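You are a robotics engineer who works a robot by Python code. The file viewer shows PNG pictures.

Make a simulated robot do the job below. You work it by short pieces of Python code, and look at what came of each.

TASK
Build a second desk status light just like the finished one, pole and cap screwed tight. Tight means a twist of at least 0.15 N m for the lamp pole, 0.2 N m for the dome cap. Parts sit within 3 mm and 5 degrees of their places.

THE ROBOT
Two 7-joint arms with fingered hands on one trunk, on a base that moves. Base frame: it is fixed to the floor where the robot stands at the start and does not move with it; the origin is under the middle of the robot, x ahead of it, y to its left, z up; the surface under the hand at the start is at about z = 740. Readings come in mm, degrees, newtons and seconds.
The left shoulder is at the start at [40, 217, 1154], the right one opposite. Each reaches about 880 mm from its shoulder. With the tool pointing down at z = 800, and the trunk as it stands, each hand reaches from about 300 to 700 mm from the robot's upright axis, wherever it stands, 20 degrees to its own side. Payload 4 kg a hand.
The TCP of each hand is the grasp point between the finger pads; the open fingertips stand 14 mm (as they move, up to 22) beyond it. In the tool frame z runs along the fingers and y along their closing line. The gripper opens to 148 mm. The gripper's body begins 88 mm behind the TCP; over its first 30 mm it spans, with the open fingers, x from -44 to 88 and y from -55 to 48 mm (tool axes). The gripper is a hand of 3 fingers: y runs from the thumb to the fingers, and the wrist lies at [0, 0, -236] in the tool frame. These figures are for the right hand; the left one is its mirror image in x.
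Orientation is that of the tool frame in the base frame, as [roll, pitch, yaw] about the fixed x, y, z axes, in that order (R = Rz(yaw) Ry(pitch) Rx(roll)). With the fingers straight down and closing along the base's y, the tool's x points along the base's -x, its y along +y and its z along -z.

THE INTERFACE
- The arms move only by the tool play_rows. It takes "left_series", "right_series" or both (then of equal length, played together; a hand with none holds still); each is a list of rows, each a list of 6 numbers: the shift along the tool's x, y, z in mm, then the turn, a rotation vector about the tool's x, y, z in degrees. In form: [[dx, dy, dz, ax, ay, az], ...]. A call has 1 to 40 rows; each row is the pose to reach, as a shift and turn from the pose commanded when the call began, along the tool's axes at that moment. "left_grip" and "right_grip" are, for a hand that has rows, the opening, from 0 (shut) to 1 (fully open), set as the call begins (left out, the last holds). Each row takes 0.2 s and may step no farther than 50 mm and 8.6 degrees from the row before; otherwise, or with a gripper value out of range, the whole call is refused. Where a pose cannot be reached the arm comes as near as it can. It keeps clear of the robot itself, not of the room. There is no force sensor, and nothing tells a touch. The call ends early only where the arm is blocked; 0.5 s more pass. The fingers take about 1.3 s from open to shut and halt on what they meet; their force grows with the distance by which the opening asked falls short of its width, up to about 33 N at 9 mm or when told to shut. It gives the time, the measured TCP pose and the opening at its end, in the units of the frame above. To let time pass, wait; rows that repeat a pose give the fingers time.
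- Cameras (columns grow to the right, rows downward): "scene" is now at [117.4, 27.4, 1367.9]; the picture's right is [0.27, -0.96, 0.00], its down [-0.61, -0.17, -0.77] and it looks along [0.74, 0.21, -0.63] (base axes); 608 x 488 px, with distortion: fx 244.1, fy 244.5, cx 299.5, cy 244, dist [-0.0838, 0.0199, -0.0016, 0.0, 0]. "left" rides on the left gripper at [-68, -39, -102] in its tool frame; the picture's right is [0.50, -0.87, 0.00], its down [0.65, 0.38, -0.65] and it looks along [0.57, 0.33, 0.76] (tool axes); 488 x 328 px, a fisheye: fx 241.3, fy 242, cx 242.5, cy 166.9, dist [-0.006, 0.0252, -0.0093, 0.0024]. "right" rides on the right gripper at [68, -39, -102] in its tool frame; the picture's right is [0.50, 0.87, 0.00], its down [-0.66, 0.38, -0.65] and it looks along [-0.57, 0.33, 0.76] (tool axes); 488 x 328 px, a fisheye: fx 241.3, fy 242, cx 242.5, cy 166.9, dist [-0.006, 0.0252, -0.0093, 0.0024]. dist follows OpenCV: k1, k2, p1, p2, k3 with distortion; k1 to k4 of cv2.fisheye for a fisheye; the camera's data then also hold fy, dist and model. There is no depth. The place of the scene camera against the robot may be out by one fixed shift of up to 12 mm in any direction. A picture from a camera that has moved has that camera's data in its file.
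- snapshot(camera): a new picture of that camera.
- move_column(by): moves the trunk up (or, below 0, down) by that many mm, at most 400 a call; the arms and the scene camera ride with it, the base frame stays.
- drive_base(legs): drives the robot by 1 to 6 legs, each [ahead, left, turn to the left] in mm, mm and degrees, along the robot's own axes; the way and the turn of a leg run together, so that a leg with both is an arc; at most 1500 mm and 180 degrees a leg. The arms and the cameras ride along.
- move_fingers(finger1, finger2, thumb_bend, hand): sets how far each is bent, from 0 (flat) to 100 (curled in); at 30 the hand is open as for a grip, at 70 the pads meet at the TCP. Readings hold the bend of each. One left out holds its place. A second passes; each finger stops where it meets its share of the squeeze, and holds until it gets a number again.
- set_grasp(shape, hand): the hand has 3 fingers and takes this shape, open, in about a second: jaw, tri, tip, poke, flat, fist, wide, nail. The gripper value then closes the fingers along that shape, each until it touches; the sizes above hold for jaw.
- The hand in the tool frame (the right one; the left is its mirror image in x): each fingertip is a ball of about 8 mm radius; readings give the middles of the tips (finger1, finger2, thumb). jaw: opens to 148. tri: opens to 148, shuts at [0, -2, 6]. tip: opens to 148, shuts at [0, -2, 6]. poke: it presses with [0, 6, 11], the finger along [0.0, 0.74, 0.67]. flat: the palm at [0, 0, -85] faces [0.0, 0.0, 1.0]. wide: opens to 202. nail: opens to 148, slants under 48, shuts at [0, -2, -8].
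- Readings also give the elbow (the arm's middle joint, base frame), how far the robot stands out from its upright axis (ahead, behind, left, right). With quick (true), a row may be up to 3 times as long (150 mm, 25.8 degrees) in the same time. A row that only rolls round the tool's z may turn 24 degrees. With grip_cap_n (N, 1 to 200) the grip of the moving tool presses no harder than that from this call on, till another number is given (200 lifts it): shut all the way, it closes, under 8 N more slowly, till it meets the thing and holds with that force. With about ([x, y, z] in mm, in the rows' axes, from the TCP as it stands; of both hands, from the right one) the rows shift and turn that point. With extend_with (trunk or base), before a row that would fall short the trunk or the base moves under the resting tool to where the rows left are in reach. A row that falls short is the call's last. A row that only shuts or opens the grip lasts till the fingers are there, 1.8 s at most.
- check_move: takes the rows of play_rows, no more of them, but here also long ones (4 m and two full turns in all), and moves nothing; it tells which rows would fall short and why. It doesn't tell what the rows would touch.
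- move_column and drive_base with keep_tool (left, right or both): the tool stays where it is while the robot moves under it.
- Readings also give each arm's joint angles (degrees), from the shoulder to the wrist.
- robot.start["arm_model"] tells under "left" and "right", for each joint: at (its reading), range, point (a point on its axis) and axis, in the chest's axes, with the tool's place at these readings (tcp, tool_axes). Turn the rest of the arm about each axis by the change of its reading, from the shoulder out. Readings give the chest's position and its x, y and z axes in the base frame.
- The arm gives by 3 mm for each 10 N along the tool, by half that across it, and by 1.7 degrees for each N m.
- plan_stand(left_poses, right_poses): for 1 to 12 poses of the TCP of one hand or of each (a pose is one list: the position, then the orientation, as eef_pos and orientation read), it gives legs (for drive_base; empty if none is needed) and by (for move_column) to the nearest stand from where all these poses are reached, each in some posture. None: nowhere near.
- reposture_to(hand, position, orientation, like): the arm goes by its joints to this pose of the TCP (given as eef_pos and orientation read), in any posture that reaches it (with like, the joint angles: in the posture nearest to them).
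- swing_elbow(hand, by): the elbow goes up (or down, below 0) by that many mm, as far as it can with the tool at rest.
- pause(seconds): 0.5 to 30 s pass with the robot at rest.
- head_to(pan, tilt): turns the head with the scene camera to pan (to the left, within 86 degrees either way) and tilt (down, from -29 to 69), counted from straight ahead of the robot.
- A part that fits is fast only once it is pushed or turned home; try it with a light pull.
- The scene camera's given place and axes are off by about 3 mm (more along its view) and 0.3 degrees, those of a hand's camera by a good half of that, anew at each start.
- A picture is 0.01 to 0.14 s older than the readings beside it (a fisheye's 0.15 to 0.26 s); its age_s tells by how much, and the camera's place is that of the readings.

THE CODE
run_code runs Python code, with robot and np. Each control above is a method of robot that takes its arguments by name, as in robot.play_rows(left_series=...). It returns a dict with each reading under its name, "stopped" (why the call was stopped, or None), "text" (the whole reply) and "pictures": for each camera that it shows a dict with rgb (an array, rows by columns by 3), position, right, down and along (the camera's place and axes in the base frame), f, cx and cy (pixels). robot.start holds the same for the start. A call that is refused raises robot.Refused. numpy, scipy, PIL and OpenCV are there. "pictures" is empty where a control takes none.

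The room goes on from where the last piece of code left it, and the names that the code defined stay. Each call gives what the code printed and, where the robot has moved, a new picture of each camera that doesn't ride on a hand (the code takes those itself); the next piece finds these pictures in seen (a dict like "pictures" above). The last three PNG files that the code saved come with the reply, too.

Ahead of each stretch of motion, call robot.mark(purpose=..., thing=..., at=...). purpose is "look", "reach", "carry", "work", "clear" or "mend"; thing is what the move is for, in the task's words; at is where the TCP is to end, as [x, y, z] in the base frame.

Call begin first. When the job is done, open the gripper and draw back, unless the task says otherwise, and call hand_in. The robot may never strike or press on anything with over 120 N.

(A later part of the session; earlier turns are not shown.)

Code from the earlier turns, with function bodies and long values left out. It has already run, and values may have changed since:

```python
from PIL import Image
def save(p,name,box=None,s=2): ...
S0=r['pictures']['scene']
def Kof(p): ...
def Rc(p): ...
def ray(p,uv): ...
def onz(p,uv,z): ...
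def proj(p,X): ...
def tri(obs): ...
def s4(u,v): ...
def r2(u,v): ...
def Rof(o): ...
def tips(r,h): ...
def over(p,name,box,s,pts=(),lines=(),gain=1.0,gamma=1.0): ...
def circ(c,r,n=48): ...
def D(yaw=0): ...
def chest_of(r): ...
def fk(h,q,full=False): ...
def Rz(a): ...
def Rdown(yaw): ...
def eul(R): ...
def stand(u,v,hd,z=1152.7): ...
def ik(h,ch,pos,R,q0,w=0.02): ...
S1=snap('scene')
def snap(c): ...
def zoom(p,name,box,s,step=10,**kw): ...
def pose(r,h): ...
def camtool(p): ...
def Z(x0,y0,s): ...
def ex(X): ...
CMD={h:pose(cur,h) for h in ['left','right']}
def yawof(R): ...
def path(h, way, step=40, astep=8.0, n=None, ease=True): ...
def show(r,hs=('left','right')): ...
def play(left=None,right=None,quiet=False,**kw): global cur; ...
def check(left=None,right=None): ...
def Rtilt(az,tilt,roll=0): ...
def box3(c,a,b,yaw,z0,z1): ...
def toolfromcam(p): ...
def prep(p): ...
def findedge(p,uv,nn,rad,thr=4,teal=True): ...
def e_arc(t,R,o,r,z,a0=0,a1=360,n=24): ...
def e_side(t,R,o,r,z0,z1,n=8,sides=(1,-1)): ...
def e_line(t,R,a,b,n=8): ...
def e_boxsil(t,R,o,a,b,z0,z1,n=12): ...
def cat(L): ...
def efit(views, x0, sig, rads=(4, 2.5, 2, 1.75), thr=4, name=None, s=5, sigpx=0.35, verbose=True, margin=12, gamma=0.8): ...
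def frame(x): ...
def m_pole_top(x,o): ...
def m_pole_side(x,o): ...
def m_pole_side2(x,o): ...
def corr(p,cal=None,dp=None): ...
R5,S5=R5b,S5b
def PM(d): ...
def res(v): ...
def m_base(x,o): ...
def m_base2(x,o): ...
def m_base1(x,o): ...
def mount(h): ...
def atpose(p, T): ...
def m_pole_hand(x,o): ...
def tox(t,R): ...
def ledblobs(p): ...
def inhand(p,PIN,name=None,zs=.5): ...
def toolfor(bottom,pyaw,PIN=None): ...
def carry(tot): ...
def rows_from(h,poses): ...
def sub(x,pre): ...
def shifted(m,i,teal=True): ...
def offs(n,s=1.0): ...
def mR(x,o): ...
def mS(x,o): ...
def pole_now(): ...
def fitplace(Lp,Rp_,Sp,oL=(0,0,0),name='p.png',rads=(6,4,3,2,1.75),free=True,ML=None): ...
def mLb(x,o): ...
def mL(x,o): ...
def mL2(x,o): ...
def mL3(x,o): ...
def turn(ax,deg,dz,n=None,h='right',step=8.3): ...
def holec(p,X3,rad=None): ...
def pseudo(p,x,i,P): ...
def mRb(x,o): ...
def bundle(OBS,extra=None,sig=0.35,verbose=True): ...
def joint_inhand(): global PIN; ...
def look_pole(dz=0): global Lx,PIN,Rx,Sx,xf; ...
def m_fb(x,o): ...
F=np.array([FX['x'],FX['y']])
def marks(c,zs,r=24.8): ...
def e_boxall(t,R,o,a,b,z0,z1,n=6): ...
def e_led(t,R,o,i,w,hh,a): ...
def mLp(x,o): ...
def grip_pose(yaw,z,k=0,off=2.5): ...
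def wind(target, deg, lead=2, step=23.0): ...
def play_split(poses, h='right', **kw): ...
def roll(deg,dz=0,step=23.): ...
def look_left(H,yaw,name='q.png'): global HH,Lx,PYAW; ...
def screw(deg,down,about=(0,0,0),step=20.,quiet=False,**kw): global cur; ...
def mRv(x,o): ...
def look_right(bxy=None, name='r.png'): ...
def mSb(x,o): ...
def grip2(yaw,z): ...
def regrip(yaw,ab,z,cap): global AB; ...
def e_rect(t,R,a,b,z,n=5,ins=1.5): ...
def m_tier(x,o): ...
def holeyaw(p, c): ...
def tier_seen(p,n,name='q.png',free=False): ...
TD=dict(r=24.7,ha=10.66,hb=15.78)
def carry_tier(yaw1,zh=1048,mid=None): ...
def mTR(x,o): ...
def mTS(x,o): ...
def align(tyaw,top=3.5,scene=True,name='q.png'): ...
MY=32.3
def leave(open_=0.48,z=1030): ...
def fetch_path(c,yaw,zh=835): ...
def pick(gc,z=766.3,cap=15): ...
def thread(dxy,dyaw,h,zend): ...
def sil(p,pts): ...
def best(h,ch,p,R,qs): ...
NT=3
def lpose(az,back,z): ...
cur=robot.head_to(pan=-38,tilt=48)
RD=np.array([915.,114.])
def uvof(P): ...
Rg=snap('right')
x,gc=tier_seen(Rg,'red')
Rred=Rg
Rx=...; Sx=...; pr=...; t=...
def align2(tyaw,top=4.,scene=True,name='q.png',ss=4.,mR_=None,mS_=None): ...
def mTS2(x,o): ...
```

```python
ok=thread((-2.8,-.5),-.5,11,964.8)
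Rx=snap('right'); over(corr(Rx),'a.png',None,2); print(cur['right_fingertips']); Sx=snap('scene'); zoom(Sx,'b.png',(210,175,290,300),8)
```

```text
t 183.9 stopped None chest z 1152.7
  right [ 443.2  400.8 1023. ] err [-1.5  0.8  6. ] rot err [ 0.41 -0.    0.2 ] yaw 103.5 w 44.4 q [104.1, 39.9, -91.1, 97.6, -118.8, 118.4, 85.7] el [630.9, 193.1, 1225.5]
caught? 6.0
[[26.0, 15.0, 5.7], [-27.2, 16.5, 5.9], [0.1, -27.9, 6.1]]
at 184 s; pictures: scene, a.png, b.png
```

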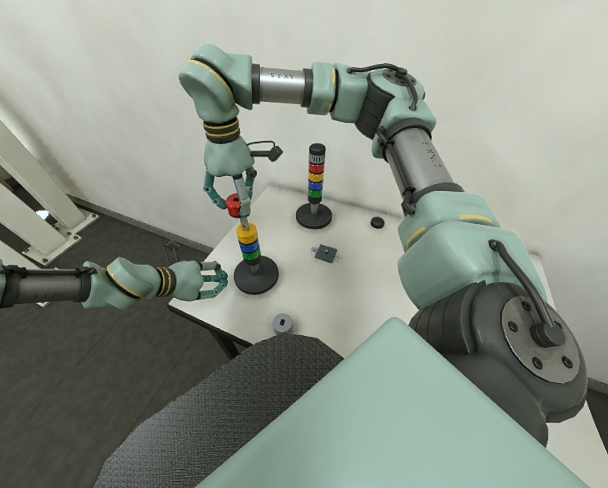

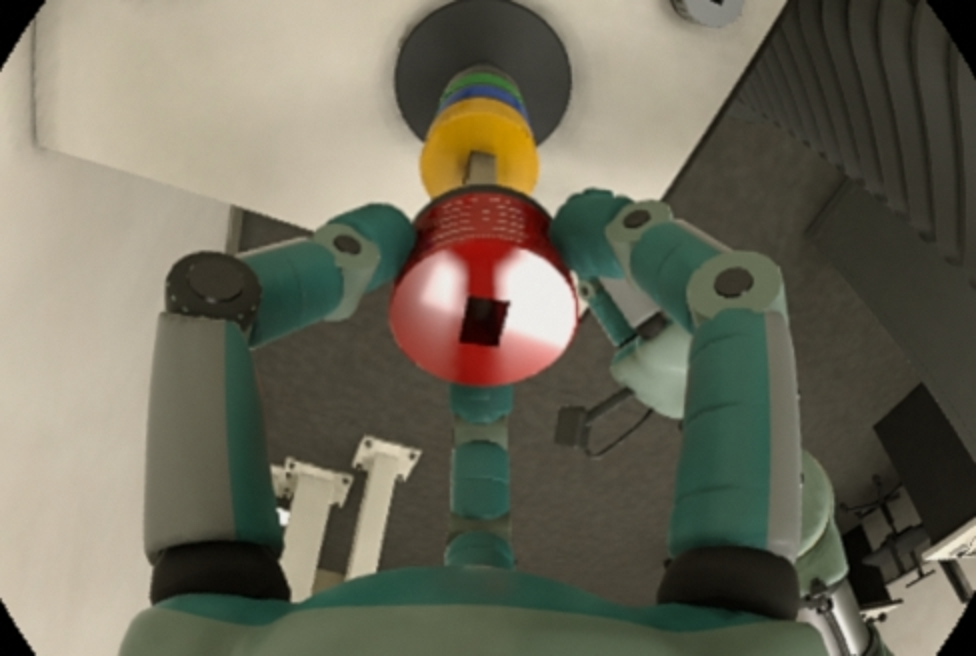

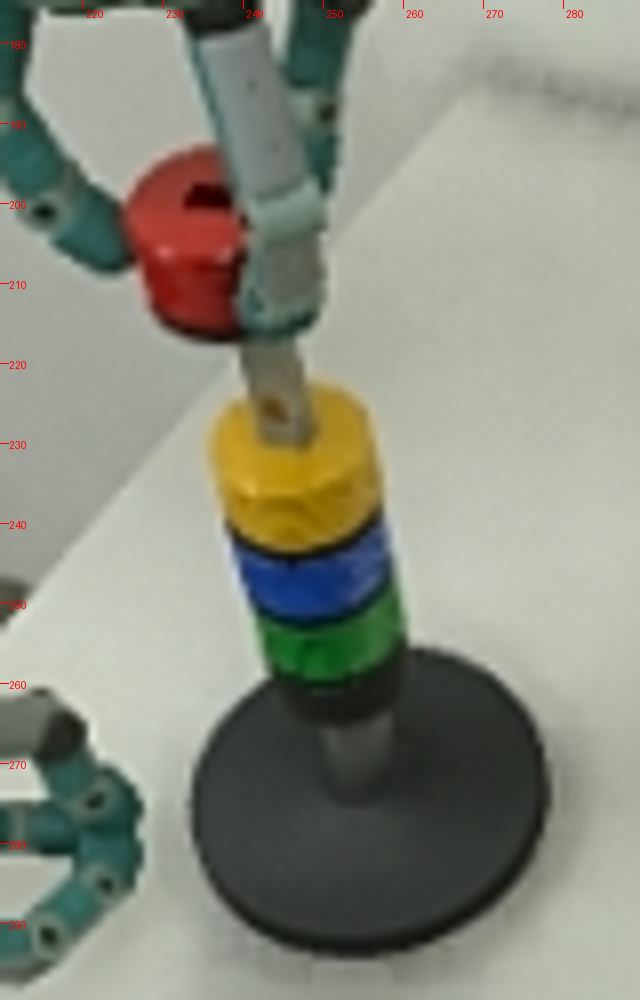

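```python
def mTR2(x,o):
    t,R=frame(sub(x,'b')); tp=t+[0,0,100.5]; Rp=Rz(x['myaw']); tt,Rt=frame(sub(x,'t')); zt=32*NT
    L=[e_arc(t,R,o,67.2,14,-130,-85,12),e_arc(t,R,o,67.2,14,85,130,12),e_arc(t,R,o,67.2,0,-65,65,16),e_side(tp,Rp,o,24.7,4,zt-5,3*NT)]
    if NT<4: L+=[e_arc(tp,Rp,o,24.5,zt,75,115,6),e_arc(tp,Rp,o,24.5,zt,-115,-75,6),e_boxall(tp,Rp,o,10.1,14.65,zt+3,zt+14,6)]
    L+=[e_arc(tt,Rt,o,24.5,0,75,150,10),e_arc(tt,Rt,o,24.5,0,210,285,10),e_arc(tt,Rt,o,24.7,-32,-50,50,12),e_rect(tt,Rt,TD['ha'],TD['hb'],0,n=7)]
    return cat(L)
d,x=align2(33,top=5,mR_=mTR2,mS_=mTS2); zoom(Rx,'a.png',(200,40,285,195),7)
```

```text
{'bx': (445.57, 0.9), 'by': (400.17, 0.73), 'bz': (739.93, 0.53), 'myaw': (32.0, 0.57), 'tx': (440.35, 0.9), 'ty': (402.22, 0.73), 'tz': (1028.56, 0.67), 'trx': (0.15, 0.22), 'tyaw': (33.2, 0.67), 'try': (-0.53, 0.25), 'o0x': (0.42, 0.89), 'o0y': (-0.11, 0.72), 'o0z': (1.2, 0.66), 'o1x': (-2.49, 0.98), 'o1y': (0.31, 0.96), 'o1z': (-0.34, 0.96)} n [140, 95] med px 0.16
mast minus tier bottom [ 4.92 -2.13] height over stud -10.7 dyaw -1.2 tier in tool [-1.32  2.69 -5.64] tool-cmd [-1.42  1.6   5.92]
at 184 s; pictures: q.png, a.png
```

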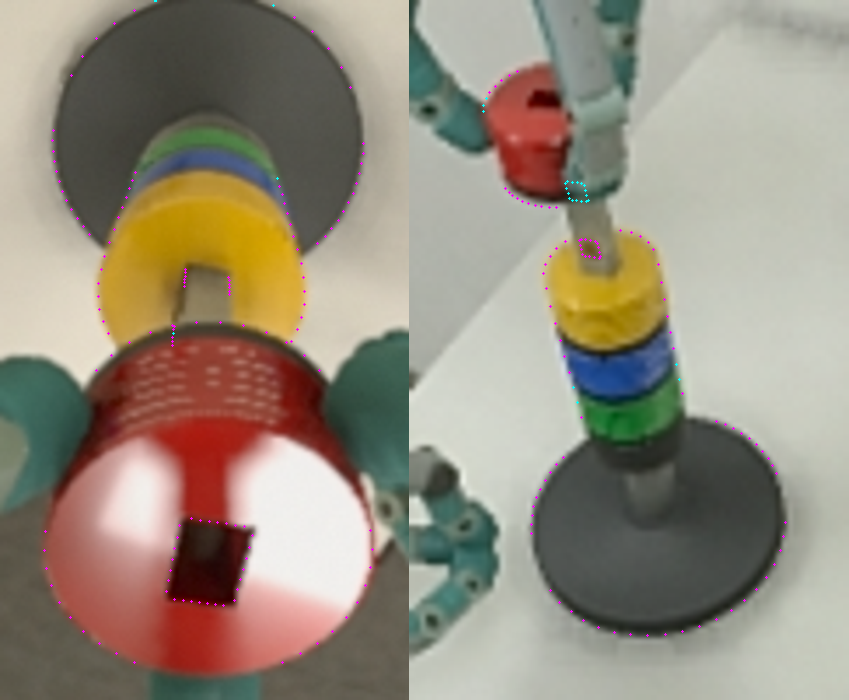

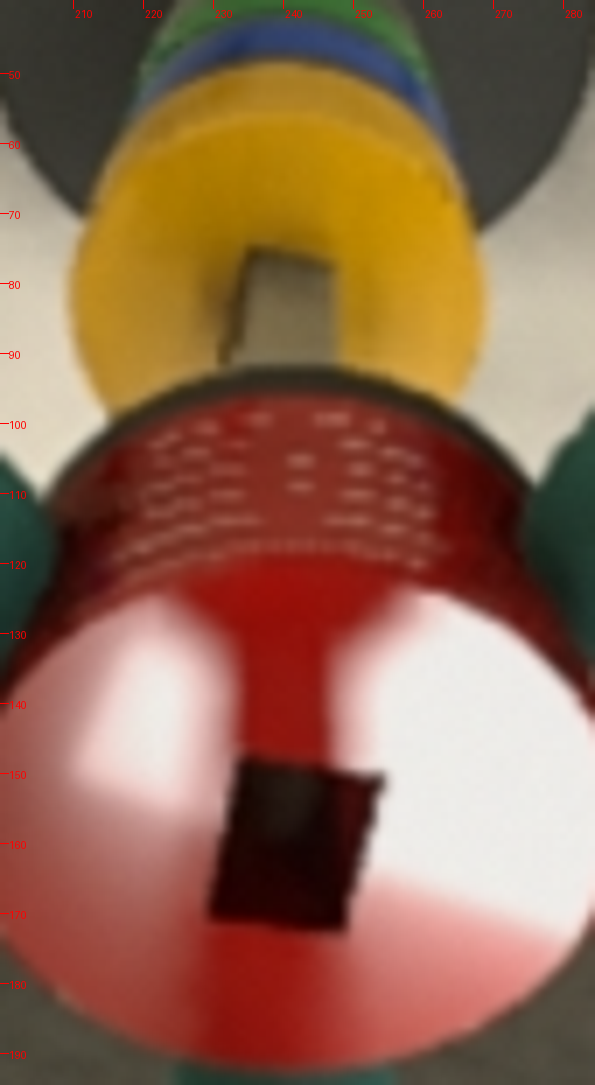

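```python
robot.mark(purpose='mend',thing='red tier',at=[449,398,1027])
t,R=CMD['right']; R=Rz(-.6)@R
play(right=[(t+[0,0,5],R),(t+[1,-.5,10],R),(t+[3.8,-2.2,10],R),(t+[3.8,-2.2,10],R),(t+[3.8,-2.2,10],R)])
Rx=snap('right');Sx=snap('scene'); d,x=align2(33,top=5.5,mR_=mTR2,mS_=mTS2)
```

```text
t 185.0 stopped None chest z 1150.7
  right [ 448.7  397.6 1027.6] err [ 0.2 -0.2  0.6] rot err [ 0.41 -0.01  0.3 ] yaw 103.0 w 44.0 q [104.8, 40.7, -91.1, 98.1, -118.5, 119.0, 85.6] el [633.3, 186.5, 1226.1]
{'bx': (447.01, 0.81), 'by': (399.16, 0.73), 'bz': (740.2, 0.36), 'myaw': (32.15, 0.48), 'tx': (444.69, 0.81), 'ty': (398.96, 0.72), 'tz': (1032.62, 0.47), 'trx': (0.25, 0.24), 'tyaw': (33.19, 0.85), 'try': (-0.63, 0.27), 'o0x': (0.23, 0.8), 'o0y': (-0.01, 0.72), 'o0z': (0.01, 0.45), 'o1x': (-0.9, 0.9), 'o1y': (-0.48, 0.97), 'o1z': (-0.37, 0.91)} n [138, 103] med px 0.18
mast minus tier bottom [1.97 0.06] height over stud -6.9 dyaw -1.0 tier in tool [-1.33  3.   -5.54] tool-cmd [-0.59  0.58  0.08]
at 185 s; pictures: scene, q.png
```

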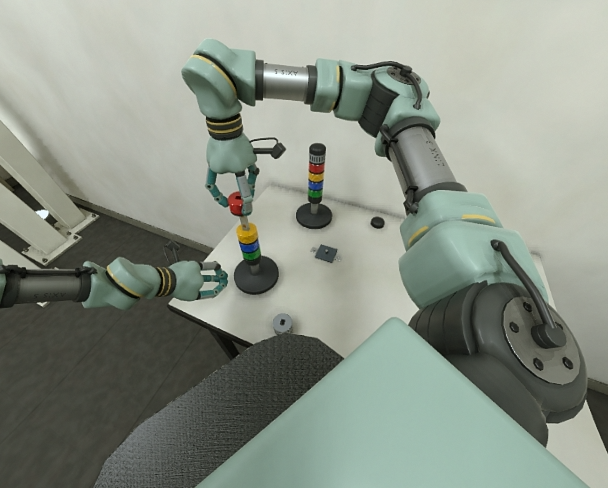

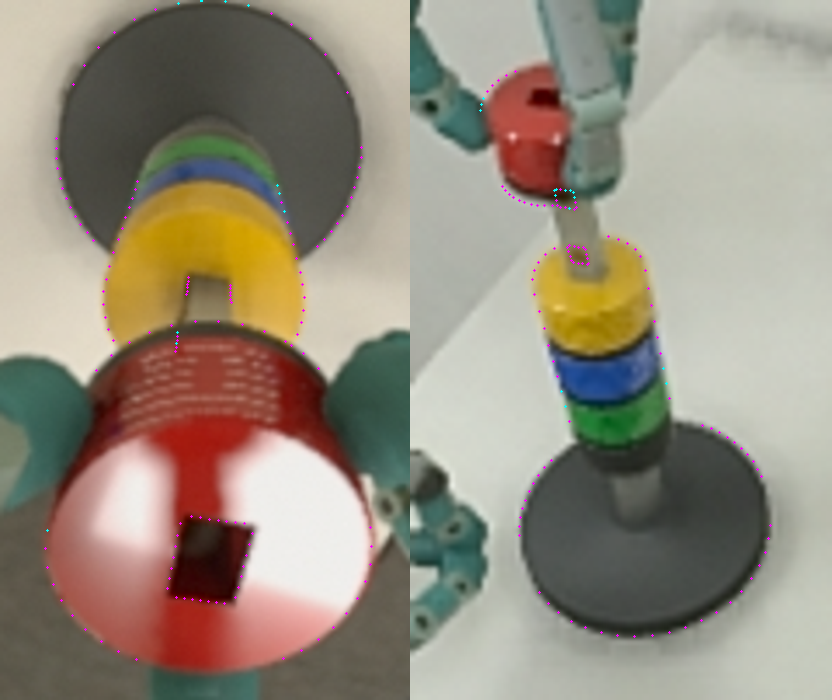

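```python
t,R=CMD['right']; t=t+[2.0,0,0]; R=Rz(-.5)@R
play(right=[(t+[0,0,-z],R) for z in (0,2,5,8,11)])
e=cur['right_eef_pos'][2]-CMD['right'][0][2]
if e<3:
    robot.mark(purpose='carry',thing='red tier',at=[float(t[0]),float(t[1]),963])
    play(right=path('right',[(np.r_[t[:2],962.6],R)],step=15))
Rx=snap('right'); over(corr(Rx),'a.png',None,2); print(cur['right_fingertips']); Sx=snap('scene'); zoom(Sx,'b.png',(210,175,290,300),8)
```

```text
t 186.4 stopped None chest z 1150.8
  right [ 451.3  399.7 1017.6] err [0.8 1.9 1.6] rot err [0.2  0.04 0.3 ] yaw 102.5 w 44.0 q [103.5, 41.1, -91.1, 98.3, -119.0, 118.0, 86.4] el [634.3, 190.8, 1220.1]
t 188.1 stopped None chest z 1153.3
  right [449.7 399.  963.2] err [-0.8  1.2  0.6] rot err [ 0.22 -0.05  0.3 ] yaw 102.5 w 44.1 q [97.6, 41.9, -92.5, 100.7, -120.6, 111.1, 91.1] el [638.6, 189.6, 1191.6]
[[25.7, 16.4, 5.4], [-26.9, 16.0, 5.3], [-0.3, -27.1, 4.9]]
at 188 s; pictures: scene, a.png, b.png
```

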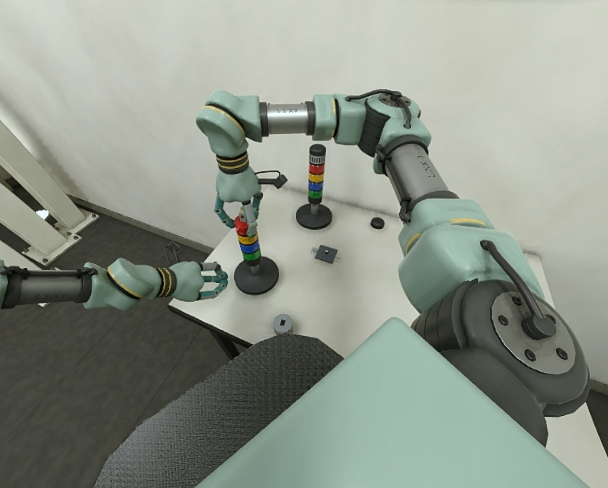

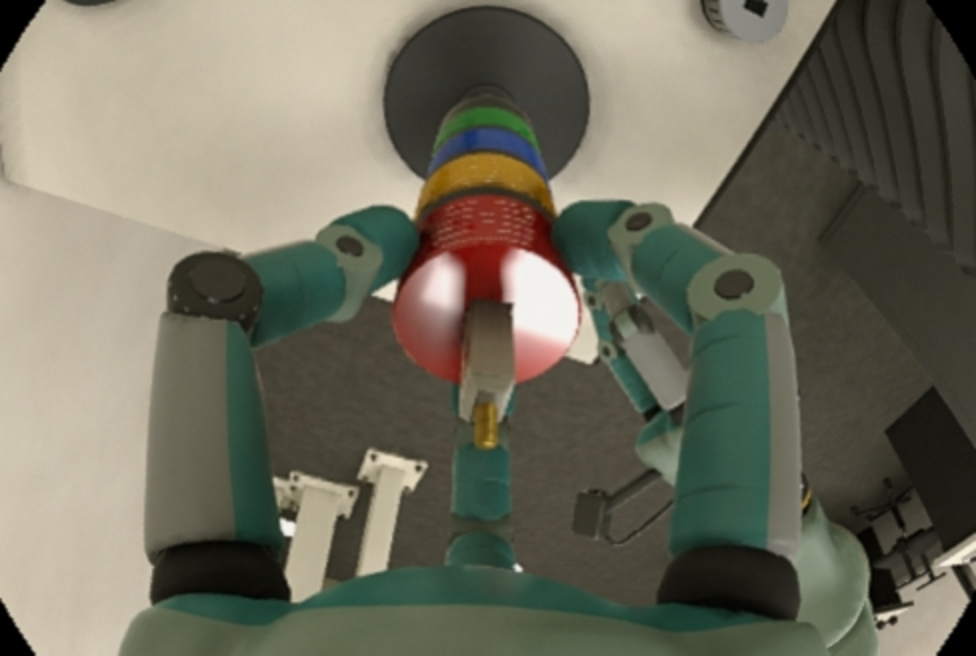

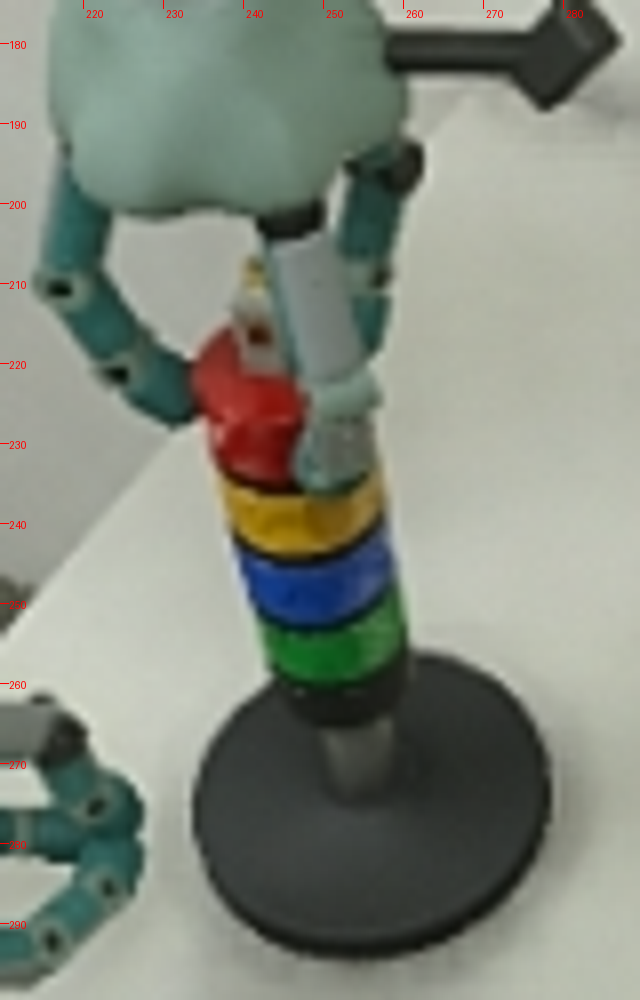

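```python
robot.mark(purpose='clear',thing='red tier',at=[450,398,1030])
leave(); NT=4
GY=np.array([386.5,223.])
pr=path('right',[([425,295,1028],Rdown(135)),([400,238,940],Rdown(180)),([*GY,860],Rdown(205)),([*GY,832],Rdown(205))],step=36)
print(len(pr)); check(right=pr+path('right',[([*GY,766],Rdown(205))])[-1:])
ch=chest_of(cur); q=cur['right_joint angles']
for i,(t_,R_) in enumerate(pr):
    q,e,el=ik('right',ch,t_,R_,q); print(t_.round(),round(yawof(R_)),q.round(),round(e,1),el.round())
```

```text
16
every row is in reach
right fingertips at the last pose, as now bent (base frame): [[431.0, 221.0, 759.0], [363.0, 189.0, 759.0], [369.0, 264.0, 760.0]]
[ 447.  383. 1030.] 106 [ 106.   41.  -92.  100. -117.  118.   84.] 0.2 [ 640.  183. 1231.]
[ 441.  355. 1030.] 113 [ 106.   44.  -92.  107. -116.  118.   82.] 0.0 [ 649.  173. 1231.]
[ 435.  330. 1029.] 121 [ 107.   45.  -91.  113. -114.  117.   79.] 0.0 [ 657.  164. 1232.]
[ 429.  309. 1029.] 128 [ 107.   47.  -91.  118. -113.  117.   75.] 0.0 [ 662.  157. 1232.]
[ 424.  293. 1028.] 136 [ 107.   47.  -90.  121. -112.  116.   71.] 0.0 [ 664.  153. 1233.]
[ 420.  281. 1022.] 143 [ 107.   48.  -90.  125. -112.  115.   67.] 0.0 [ 666.  151. 1232.]
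[ 415.  269. 1011.] 151 [ 106.   48.  -91.  128. -112.  113.   63.] 0.0 [ 668.  151. 1227.]
[411. 259. 995.] 158 [ 105.   48.  -91.  131. -112.  111.   59.] 0.0 [ 669.  152. 1220.]
[407. 251. 977.] 166 [ 103.   48.  -93.  133. -114.  108.   55.] 0.0 [ 669.  154. 1211.]
[404. 244. 957.] 173 [ 101.   48.  -94.  136. -116.  106.   51.] 0.0 [ 669.  157. 1201.]
[400. 237. 938.] -179 [  99.   48.  -97.  137. -118.  104.   47.] 0.0 [ 668.  160. 1192.]
[394. 231. 917.] -172 [  97.   47.  -99.  139. -121.  101.   43.] 0.0 [ 665.  166. 1182.]
[389. 226. 893.] -164 [  95.   46. -102.  140. -125.   99.   39.] 0.0 [ 661.  172. 1169.]
[387. 223. 866.] -157 [  92.   45. -105.  140. -129.   96.   34.] 0.0 [ 657.  176. 1155.]
[386. 223. 844.] -155 [  89.   44. -107.  139. -132.   94.   33.] 0.0 [ 655.  178. 1141.]
[386. 223. 832.] -155 [  88.   44. -108.  138. -134.   93.   34.] 0.3 [ 655.  178. 1133.]
at 190 s; pictures: scene
```

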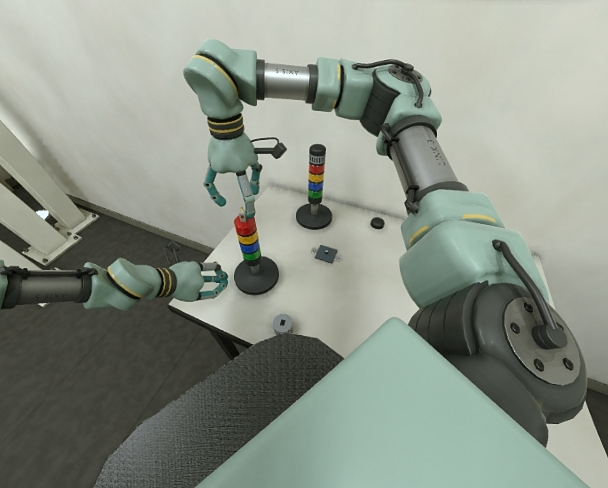

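```python
robot.mark(purpose='reach',thing='grey buzzer tier',at=[*map(float,GY),766])
play(right=pr+[pr[-1]],right_grip=0.5)
Rg=snap('right'); x,gc=tier_seen(Rg,'grey'); over(corr(Rg),'a.png',None,2)
```

```text
t 193.9 stopped None chest z 1151.7
  right [387.3 223.5 829.7] err [ 0.8  0.5 -2.3] rot err [-0.09 -0.04 -0.1 ] yaw -155.1 w 74.3 q [88.3, 44.7, -108.4, 139.5, -134.2, 93.8, 34.6] el [654.2, 177.7, 1137.7]
{'x': (385.84, 0.14), 'y': (224.21, 0.18), 'z': (769.48, 0.45), 'yaw': (119.29, 1.04)} n [55] med px 0.21
in tool [ 0.32 -2.51 62.16] commanded frame [385.73 225.41 769.84]
at 194 s; pictures: scene, q.png, a.png
```

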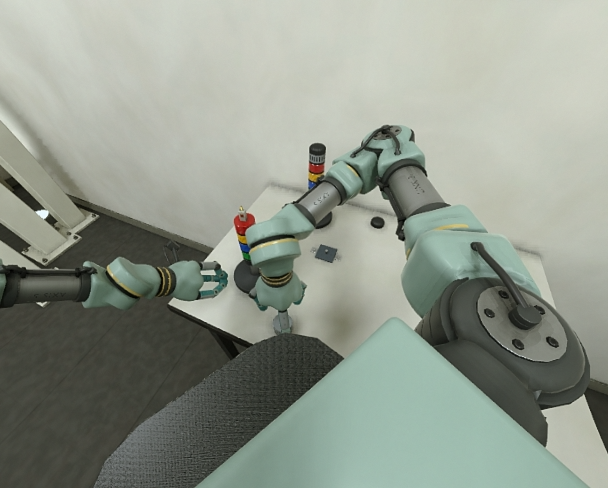

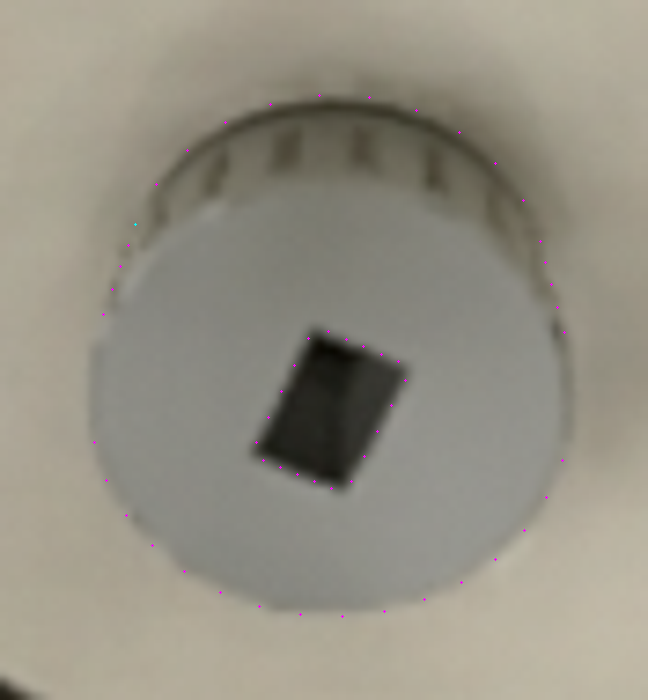

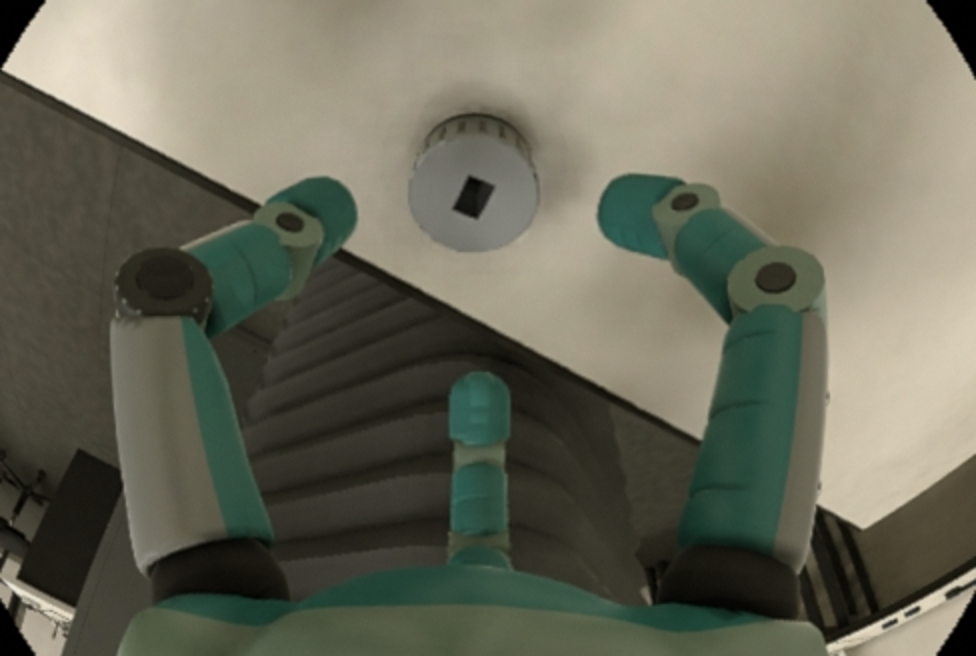

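```python
pick(gc+[0,-.4,0],z=766.6)
if 42<cur['right_grip_width']<50:
    AX=np.array([449.2,399.5]); t,R=CMD['right']
    pr=path('right',[(t+[0,2,70],Rdown(200)),([400,242,950],Rdown(170)),([424,305,1044],Rdown(138)),([*AX,1046],Rdown(117.6))],step=38); check(right=pr)
    robot.mark(purpose='carry',thing='grey buzzer tier',at=[*map(float,AX),997])
    play(right=pr+[pr[-1]]*2)
    Rx=snap('right');Sx=snap('scene')
    def mTS2(x,o):
        t,R=frame(sub(x,'b')); tp=t+[0,0,100.5]; Rp=Rz(x['myaw']); tt,Rt=frame(sub(x,'t')); zt=32*NT
        return cat([e_arc(t,R,o,67.2,0,-70,75,20),e_arc(t,R,o,67.2,14,95,140,10),e_arc(t,R,o,67.2,14,220,265,10),e_side(tp,Rp,o,24.7,4,zt-4,3*NT),e_arc(tp,Rp,o,24.5,zt,90,120,4),e_arc(tp,Rp,o,24.5,zt,240,270,4),
                    e_arc(tt,Rt,o,24.5,0,200,265,8),e_arc(tt,Rt,o,24.7,-32,-45,15,10),e_rect(tt,Rt,TD['ha'],TD['hb'],0)])
    d,x=align2(32.3,top=3.5,mR_=mTR2,mS_=mTS2,ss=1.2); over(corr(Rx),'a.png',None,2)
```

```text
t 197.1 stopped None chest z 1151.8
  right [385.6 226.  765.5] err [-0.13  0.99 -1.1 ] rot err [-0.09 -0.04 -0.2 ] yaw -155.2 w 45.2 q [79.6, 43.0, -112.1, 133.4, -142.8, 89.3, 35.3] el [643.1, 178.6, 1088.2]
[[26.2, 15.2, 5.2], [-26.5, 14.6, 5.2], [0.5, -27.6, 5.0]]
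every row is in reach
right fingertips at the last pose, as now bent (base frame): [[448.0, 370.0, 1041.0], [424.0, 417.0, 1041.0], [474.0, 413.0, 1041.0]]
t 200.6 stopped None chest z 1151.9
  right [ 449.7  398.6 1047.6] err [ 0.5 -0.9  1.6] rot err [-0.22 -0.23  0.  ] yaw 117.6 w 44.9 q [108.3, 39.9, -93.2, 96.0, -116.2, 119.9, 69.0] el [629.5, 189.0, 1247.4]
{'bx': (447.86, 0.69), 'by': (401.83, 0.91), 'bz': (740.08, 0.42), 'myaw': (32.3, 0.5), 'tx': (445.97, 0.69), 'ty': (397.84, 0.91), 'tz': (1054.44, 0.75), 'trx': (-0.49, 0.26), 'tyaw': (30.46, 0.65), 'try': (-0.7, 0.25), 'o0x': (0.18, 0.69), 'o0y': (-0.51, 0.9), 'o0z': (1.9, 0.75), 'o1x': (-0.07, 0.74), 'o1y': (2.71, 1.18), 'o1z': (-1.69, 1.19)} n [122, 105] med px 0.17
mast minus tier bottom [1.5  4.26] height over stud 15.1 dyaw 1.8 tier in tool [-1.66  2.75 -4.71] tool-cmd [-0.01 -1.88  3.74]
at 201 s; pictures: scene, q.png, a.png
```

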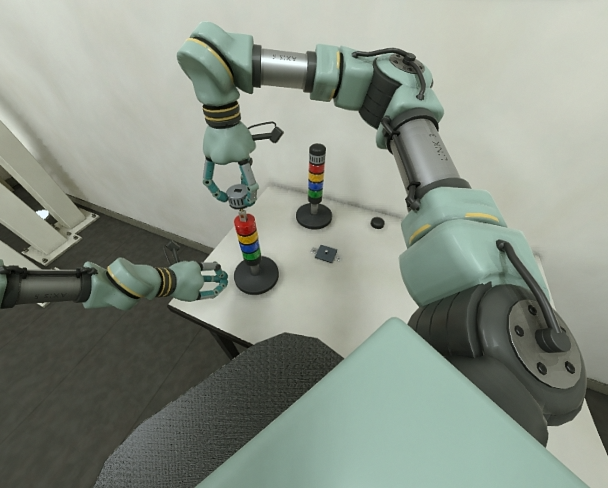

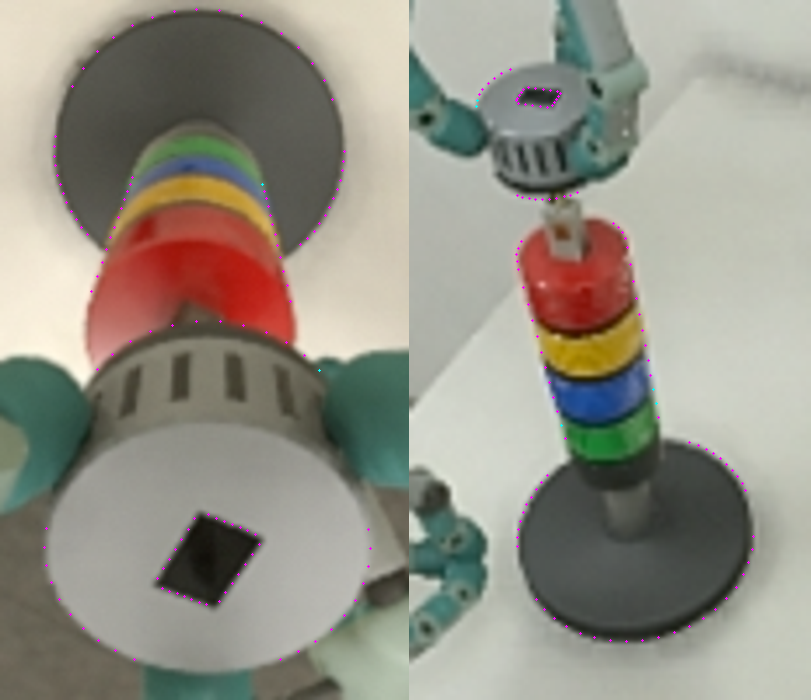

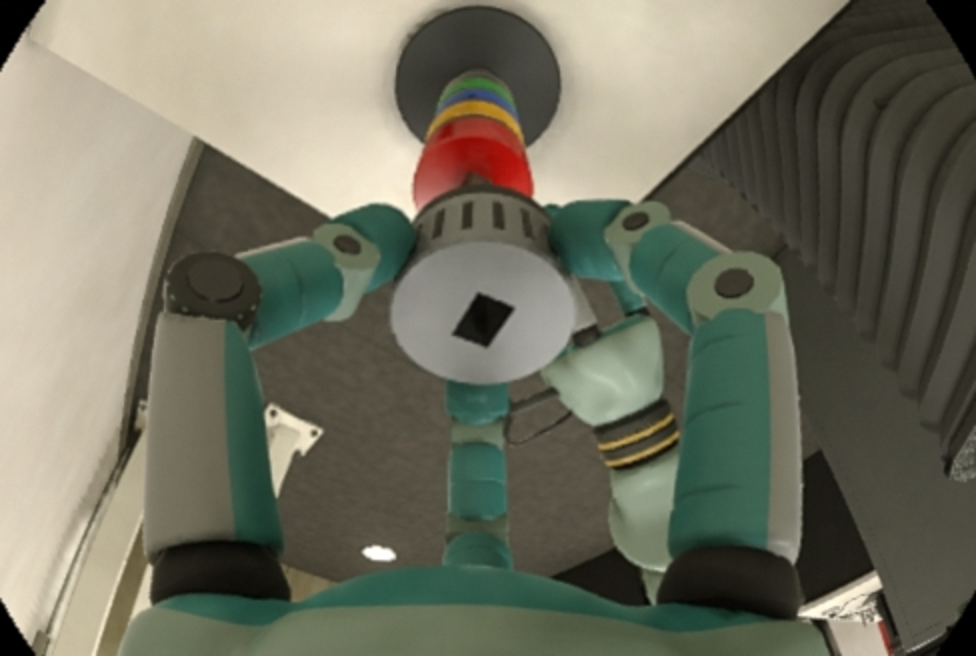

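```python
R_old=Rx; Rx=snap('right');Sx=snap('scene'); print(Rx['position'],R_old['position'],np.abs(Rx['rgb'].astype(float)-R_old['rgb']).mean())
d,x=align2(31,top=4.5,mR_=mTR2,mS_=mTS2,ss=1.2)
```

```text
[ 514.5  356.7 1150.2] [ 514.5  356.7 1150.2] 1.8352388211382114
{'bx': (447.87, 0.69), 'by': (401.85, 0.91), 'bz': (740.08, 0.42), 'myaw': (32.3, 0.5), 'tx': (445.99, 0.7), 'ty': (397.82, 0.91), 'tz': (1054.49, 0.74), 'trx': (-0.48, 0.26), 'tyaw': (30.48, 0.65), 'try': (-0.71, 0.25), 'o0x': (0.18, 0.69), 'o0y': (-0.51, 0.9), 'o0z': (1.92, 0.74), 'o1x': (-0.09, 0.74), 'o1y': (2.69, 1.18), 'o1z': (-1.63, 1.18)} n [121, 105] med px 0.17
mast minus tier bottom [1.49 4.29] height over stud 15.1 dyaw 1.8 tier in tool [-1.64  2.75 -4.74] tool-cmd [-0.   -1.88  3.77]
at 201 s; pictures: q.png
```

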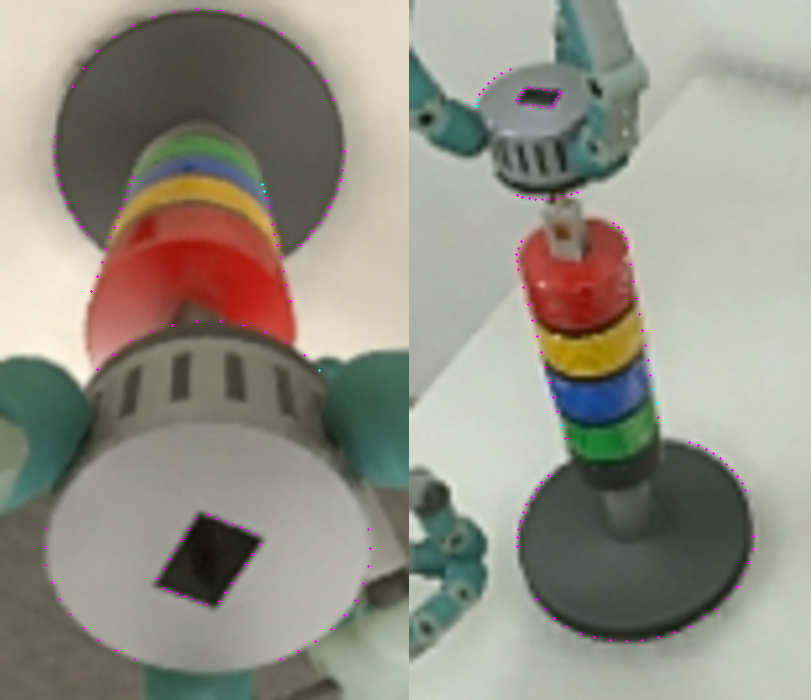

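```python
t,R=CMD['right']; t=t+[1.4,1.8,0]; R=Rz(1.4)@R
play(right=[(t+[0,0,-z],R) for z in (3,7,10,10)])
Rx=snap('right');Sx=snap('scene'); d,x=align2(32,top=4.5,mR_=mTR2,mS_=mTS2,ss=1.2)
```

```text
t 201.7 stopped None chest z 1151.9
  right [ 450.5  401.6 1036.9] err [-0.1  0.3  0.9] rot err [ 0.01 -0.22 -0.3 ] yaw 118.7 w 44.9 q [107.0, 40.0, -93.3, 96.3, -116.6, 118.5, 68.6] el [632.9, 188.8, 1238.4]
{'bx': (447.39, 0.95), 'by': (400.35, 0.68), 'bz': (740.14, 0.36), 'myaw': (32.3, 0.5), 'tx': (447.45, 0.96), 'ty': (402.09, 0.68), 'tz': (1042.64, 0.44), 'trx': (-0.42, 0.26), 'tyaw': (31.73, 0.65), 'try': (-0.66, 0.26), 'o0x': (0.63, 0.95), 'o0y': (-0.23, 0.68), 'o0z': (0.18, 0.44), 'o1x': (-0.94, 0.98), 'o1y': (0.6, 0.79), 'o1z': (-0.15, 0.69)} n [119, 104] med px 0.16
mast minus tier bottom [-0.43 -1.5 ] height over stud 3.2 dyaw 0.6 tier in tool [-1.49  2.82 -4.81] tool-cmd [0.06 0.84 1.85]
at 202 s; pictures: scene, q.png
```

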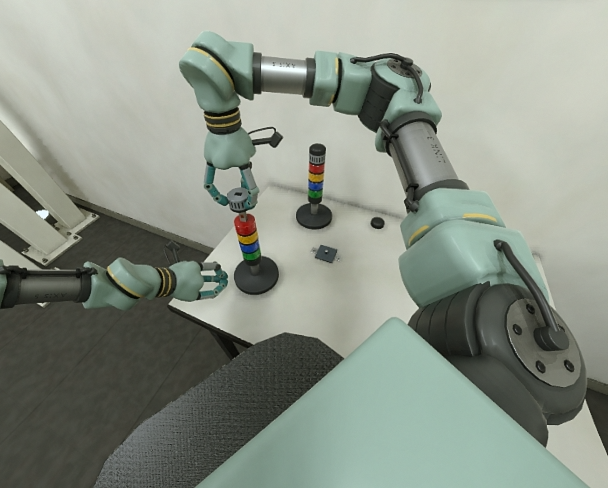

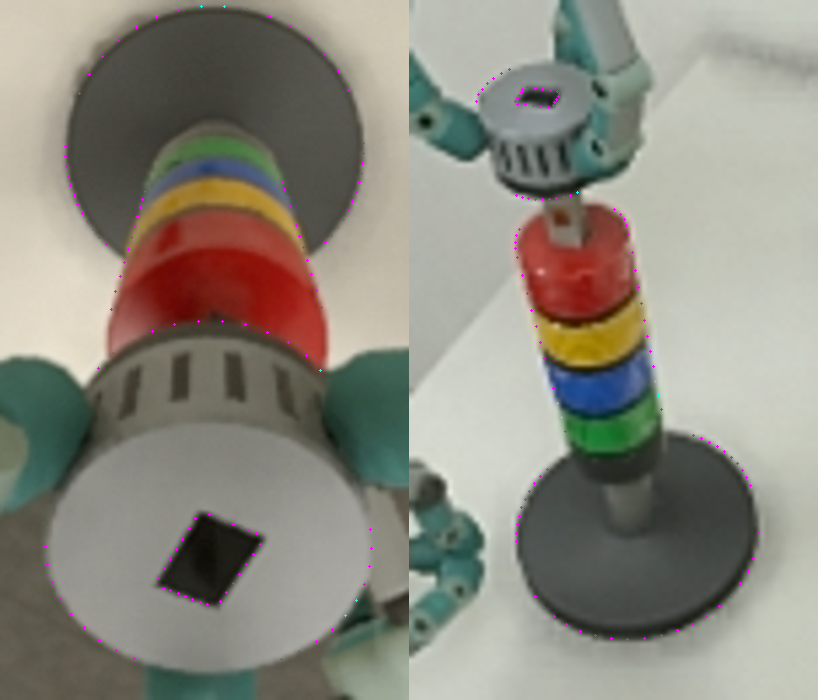

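```python
t,R=CMD['right']; t=t+[-.3,-1.6,0]; R=Rz(.4)@R
play(right=[(t+[0,0,-z],R) for z in (1,5,10,14,18,21)])
e=cur['right_eef_pos'][2]-CMD['right'][0][2]
if e<3.3: play(right=[(np.r_[t[:2],z],R) for z in (1008,1000,996,993.8)])
Rx=snap('right'); over(corr(Rx),'a.png',None,2); print(cur['right_fingertips']); Sx=snap('scene'); zoom(Sx,'b.png',(210,175,290,300),8)
```

```text
t 203.3 stopped None chest z 1151.9
  right [ 450.2  399.7 1016.1] err [-0.1  0.   1.1] rot err [-0.04 -0.14 -0.2 ] yaw 119.2 w 44.7 q [104.4, 40.7, -93.1, 97.9, -117.3, 116.3, 70.1] el [635.8, 188.3, 1224.6]
t 204.3 stopped None chest z 1151.9
  right [451.2 399.6 995.8] err [ 0.9 -0.1  2. ] rot err [-0.04 -0.14 -0.2 ] yaw 119.2 w 44.6 q [101.9, 41.0, -93.1, 98.8, -118.3, 114.3, 71.7] el [636.1, 189.8, 1215.6]
[[26.0, 16.5, 6.3], [-26.7, 15.9, 5.2], [-0.1, -26.8, 5.0]]
at 204 s; pictures: scene, a.png, b.png
```

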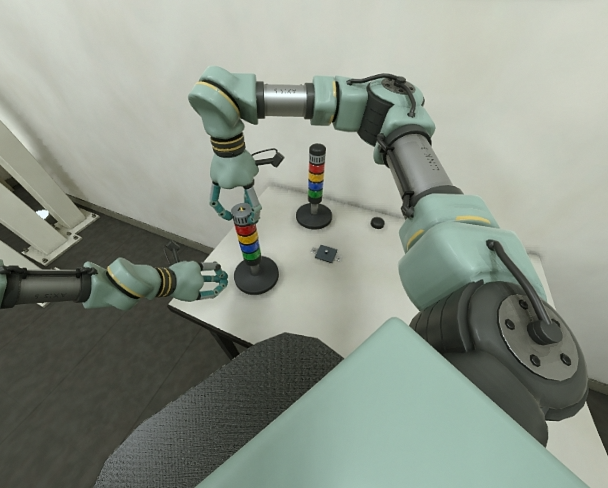

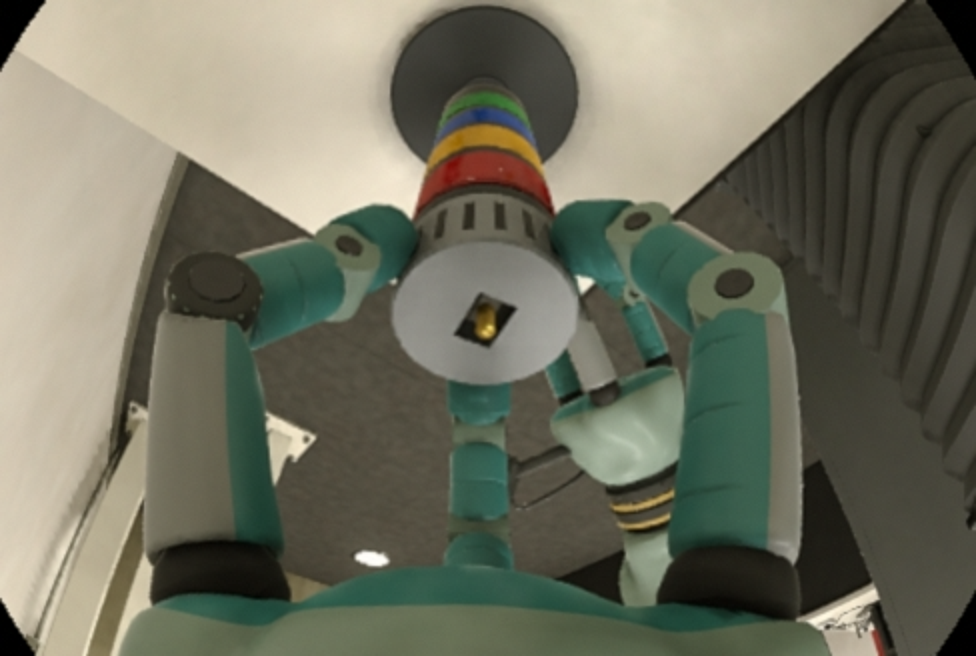

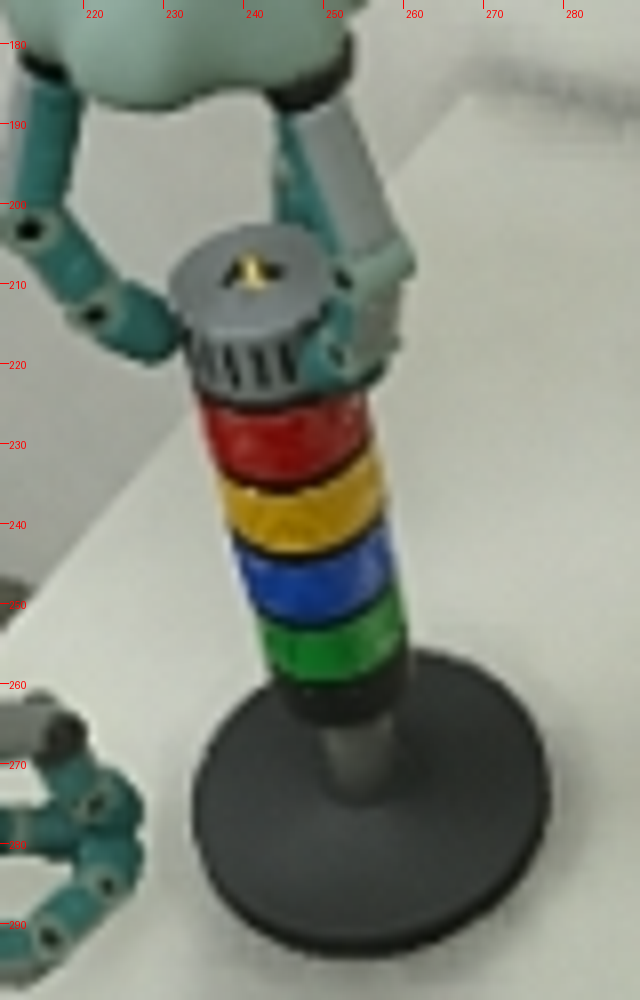

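```python
def rings(c,prof): return [circ([c[0],c[1],c[2]+z],r_) for r_,z in prof]
prof=[(24.7,0),(24.7,12),(20,17),(10,20.5),(0.5,21.5)]
CP=np.array([899.3,249.4,739.5])
zoom(corr(Rred),'a.png',(165,160,225,215),14,gamma=.5,lines=rings(CP,prof))
zoom(corr(R5),'b.png',(0,135,50,215),11,gamma=.5,lines=rings([*F,1000.5],prof))
L_=[]
for p in (S0,S1,Sx):
    uv=proj(corr(p),[*F,1008]); L_.append(zoom(corr(p),None,(uv[0]-14,uv[1]-14,uv[0]+14,uv[1]+14),14,gamma=.6,lines=rings([*F,1000.5],prof)))
im=Image.new('RGB',(1200,400)); [im.paste(i,(400*k,0)) for k,i in enumerate(L_)]; im.save('c.png')
```

```text
at 204 s; pictures: a.png, b.png, c.png
```

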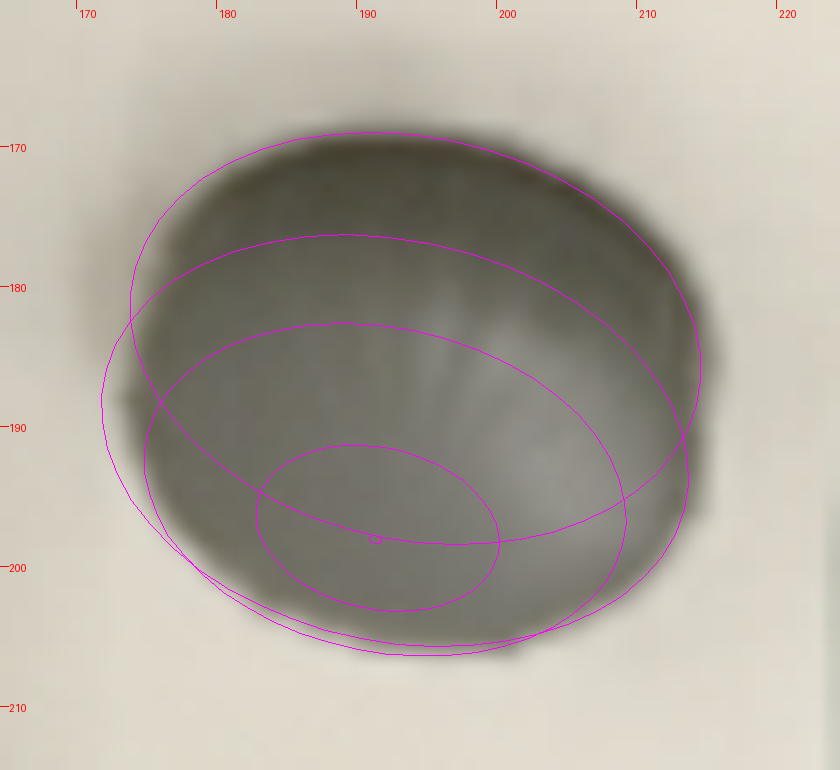

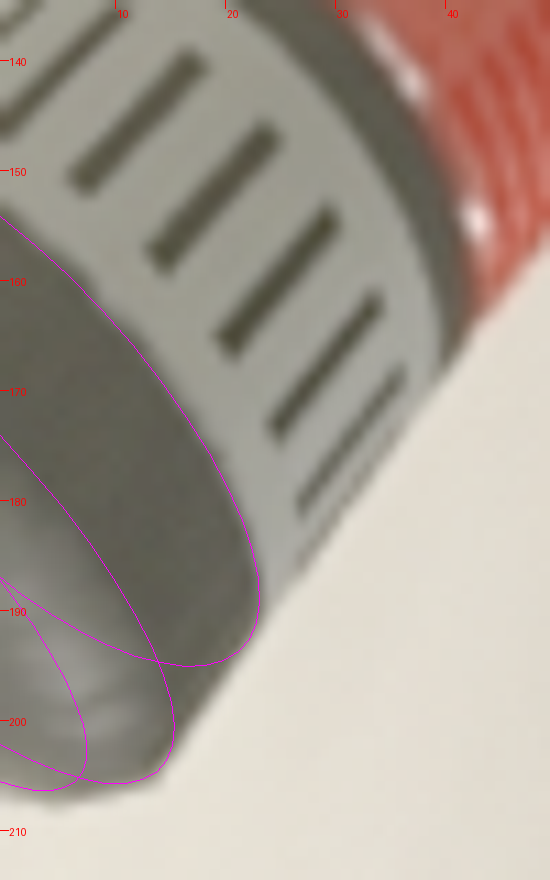

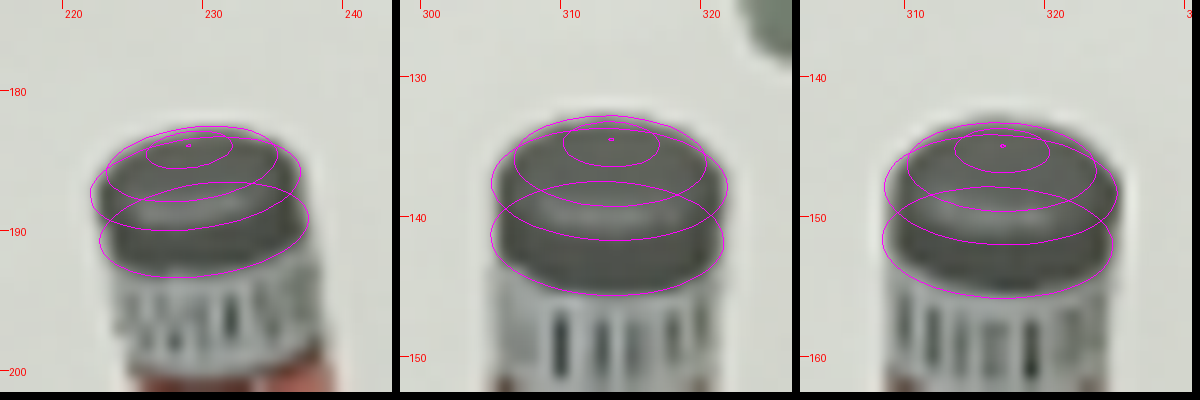

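```python
t,R=CMD['right']; NT=5
CPc=np.array([900.5,248.5])
pr=[(t,R)]*2+path('right',[(np.r_[t[:2],1034],R),([560,350,1034],Rdown(105)),([740,265,935],Rdown(68)),([*(CPc+[-28,-6]),850],Rdown(50)),([*CPc,812],Rdown(50))],step=38)
HOLD2=np.array([446.5-52,399.8,767.3]); RL2=Rtilt(0,45)
pl=[CMD['left']]*3+path('left',[(HOLD2+[-12,0,28],RL2),(HOLD2+[0,0,9],RL2),(HOLD2,RL2)],step=9,n=len(pr)-3)
print(len(pr),len(pl)); print(np.array([p[0] for p in pr]).round().T); check(left=pl,right=pr); check(right=pr+[(np.r_[CPc,754.],Rdown(50))])
```

```text
20 20
[[ 450.  450.  450.  453.  480.  521.  560.  590.  619.  647.  676.  704.  733.  763.  794.  825.  854.  879.  894.  901.]
 [ 400.  400.  400.  399.  386.  368.  350.  335.  320.  304.  289.  277.  267.  260.  253.  247.  243.  243.  246.  248.]
 [ 994.  994. 1017. 1034. 1034. 1034. 1034. 1030. 1018. 1001.  980.  959.  939.  922.  905.  886.  866.  843.  823.  812.]]
every row is in reach
left fingertips at the last pose, as now bent (base frame): [[397.0, 406.0, 762.0], [397.0, 396.0, 762.0], [402.0, 401.0, 768.0]]
right fingertips at the last pose, as now bent (base frame): [[872.0, 240.0, 807.0], [907.0, 280.0, 808.0], [922.0, 232.0, 808.0]]
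every row is in reach
right fingertips at the last pose, as now bent (base frame): [[873.0, 240.0, 749.0], [907.0, 281.0, 750.0], [922.0, 232.0, 750.0]]
at 204 s; pictures: scene
```

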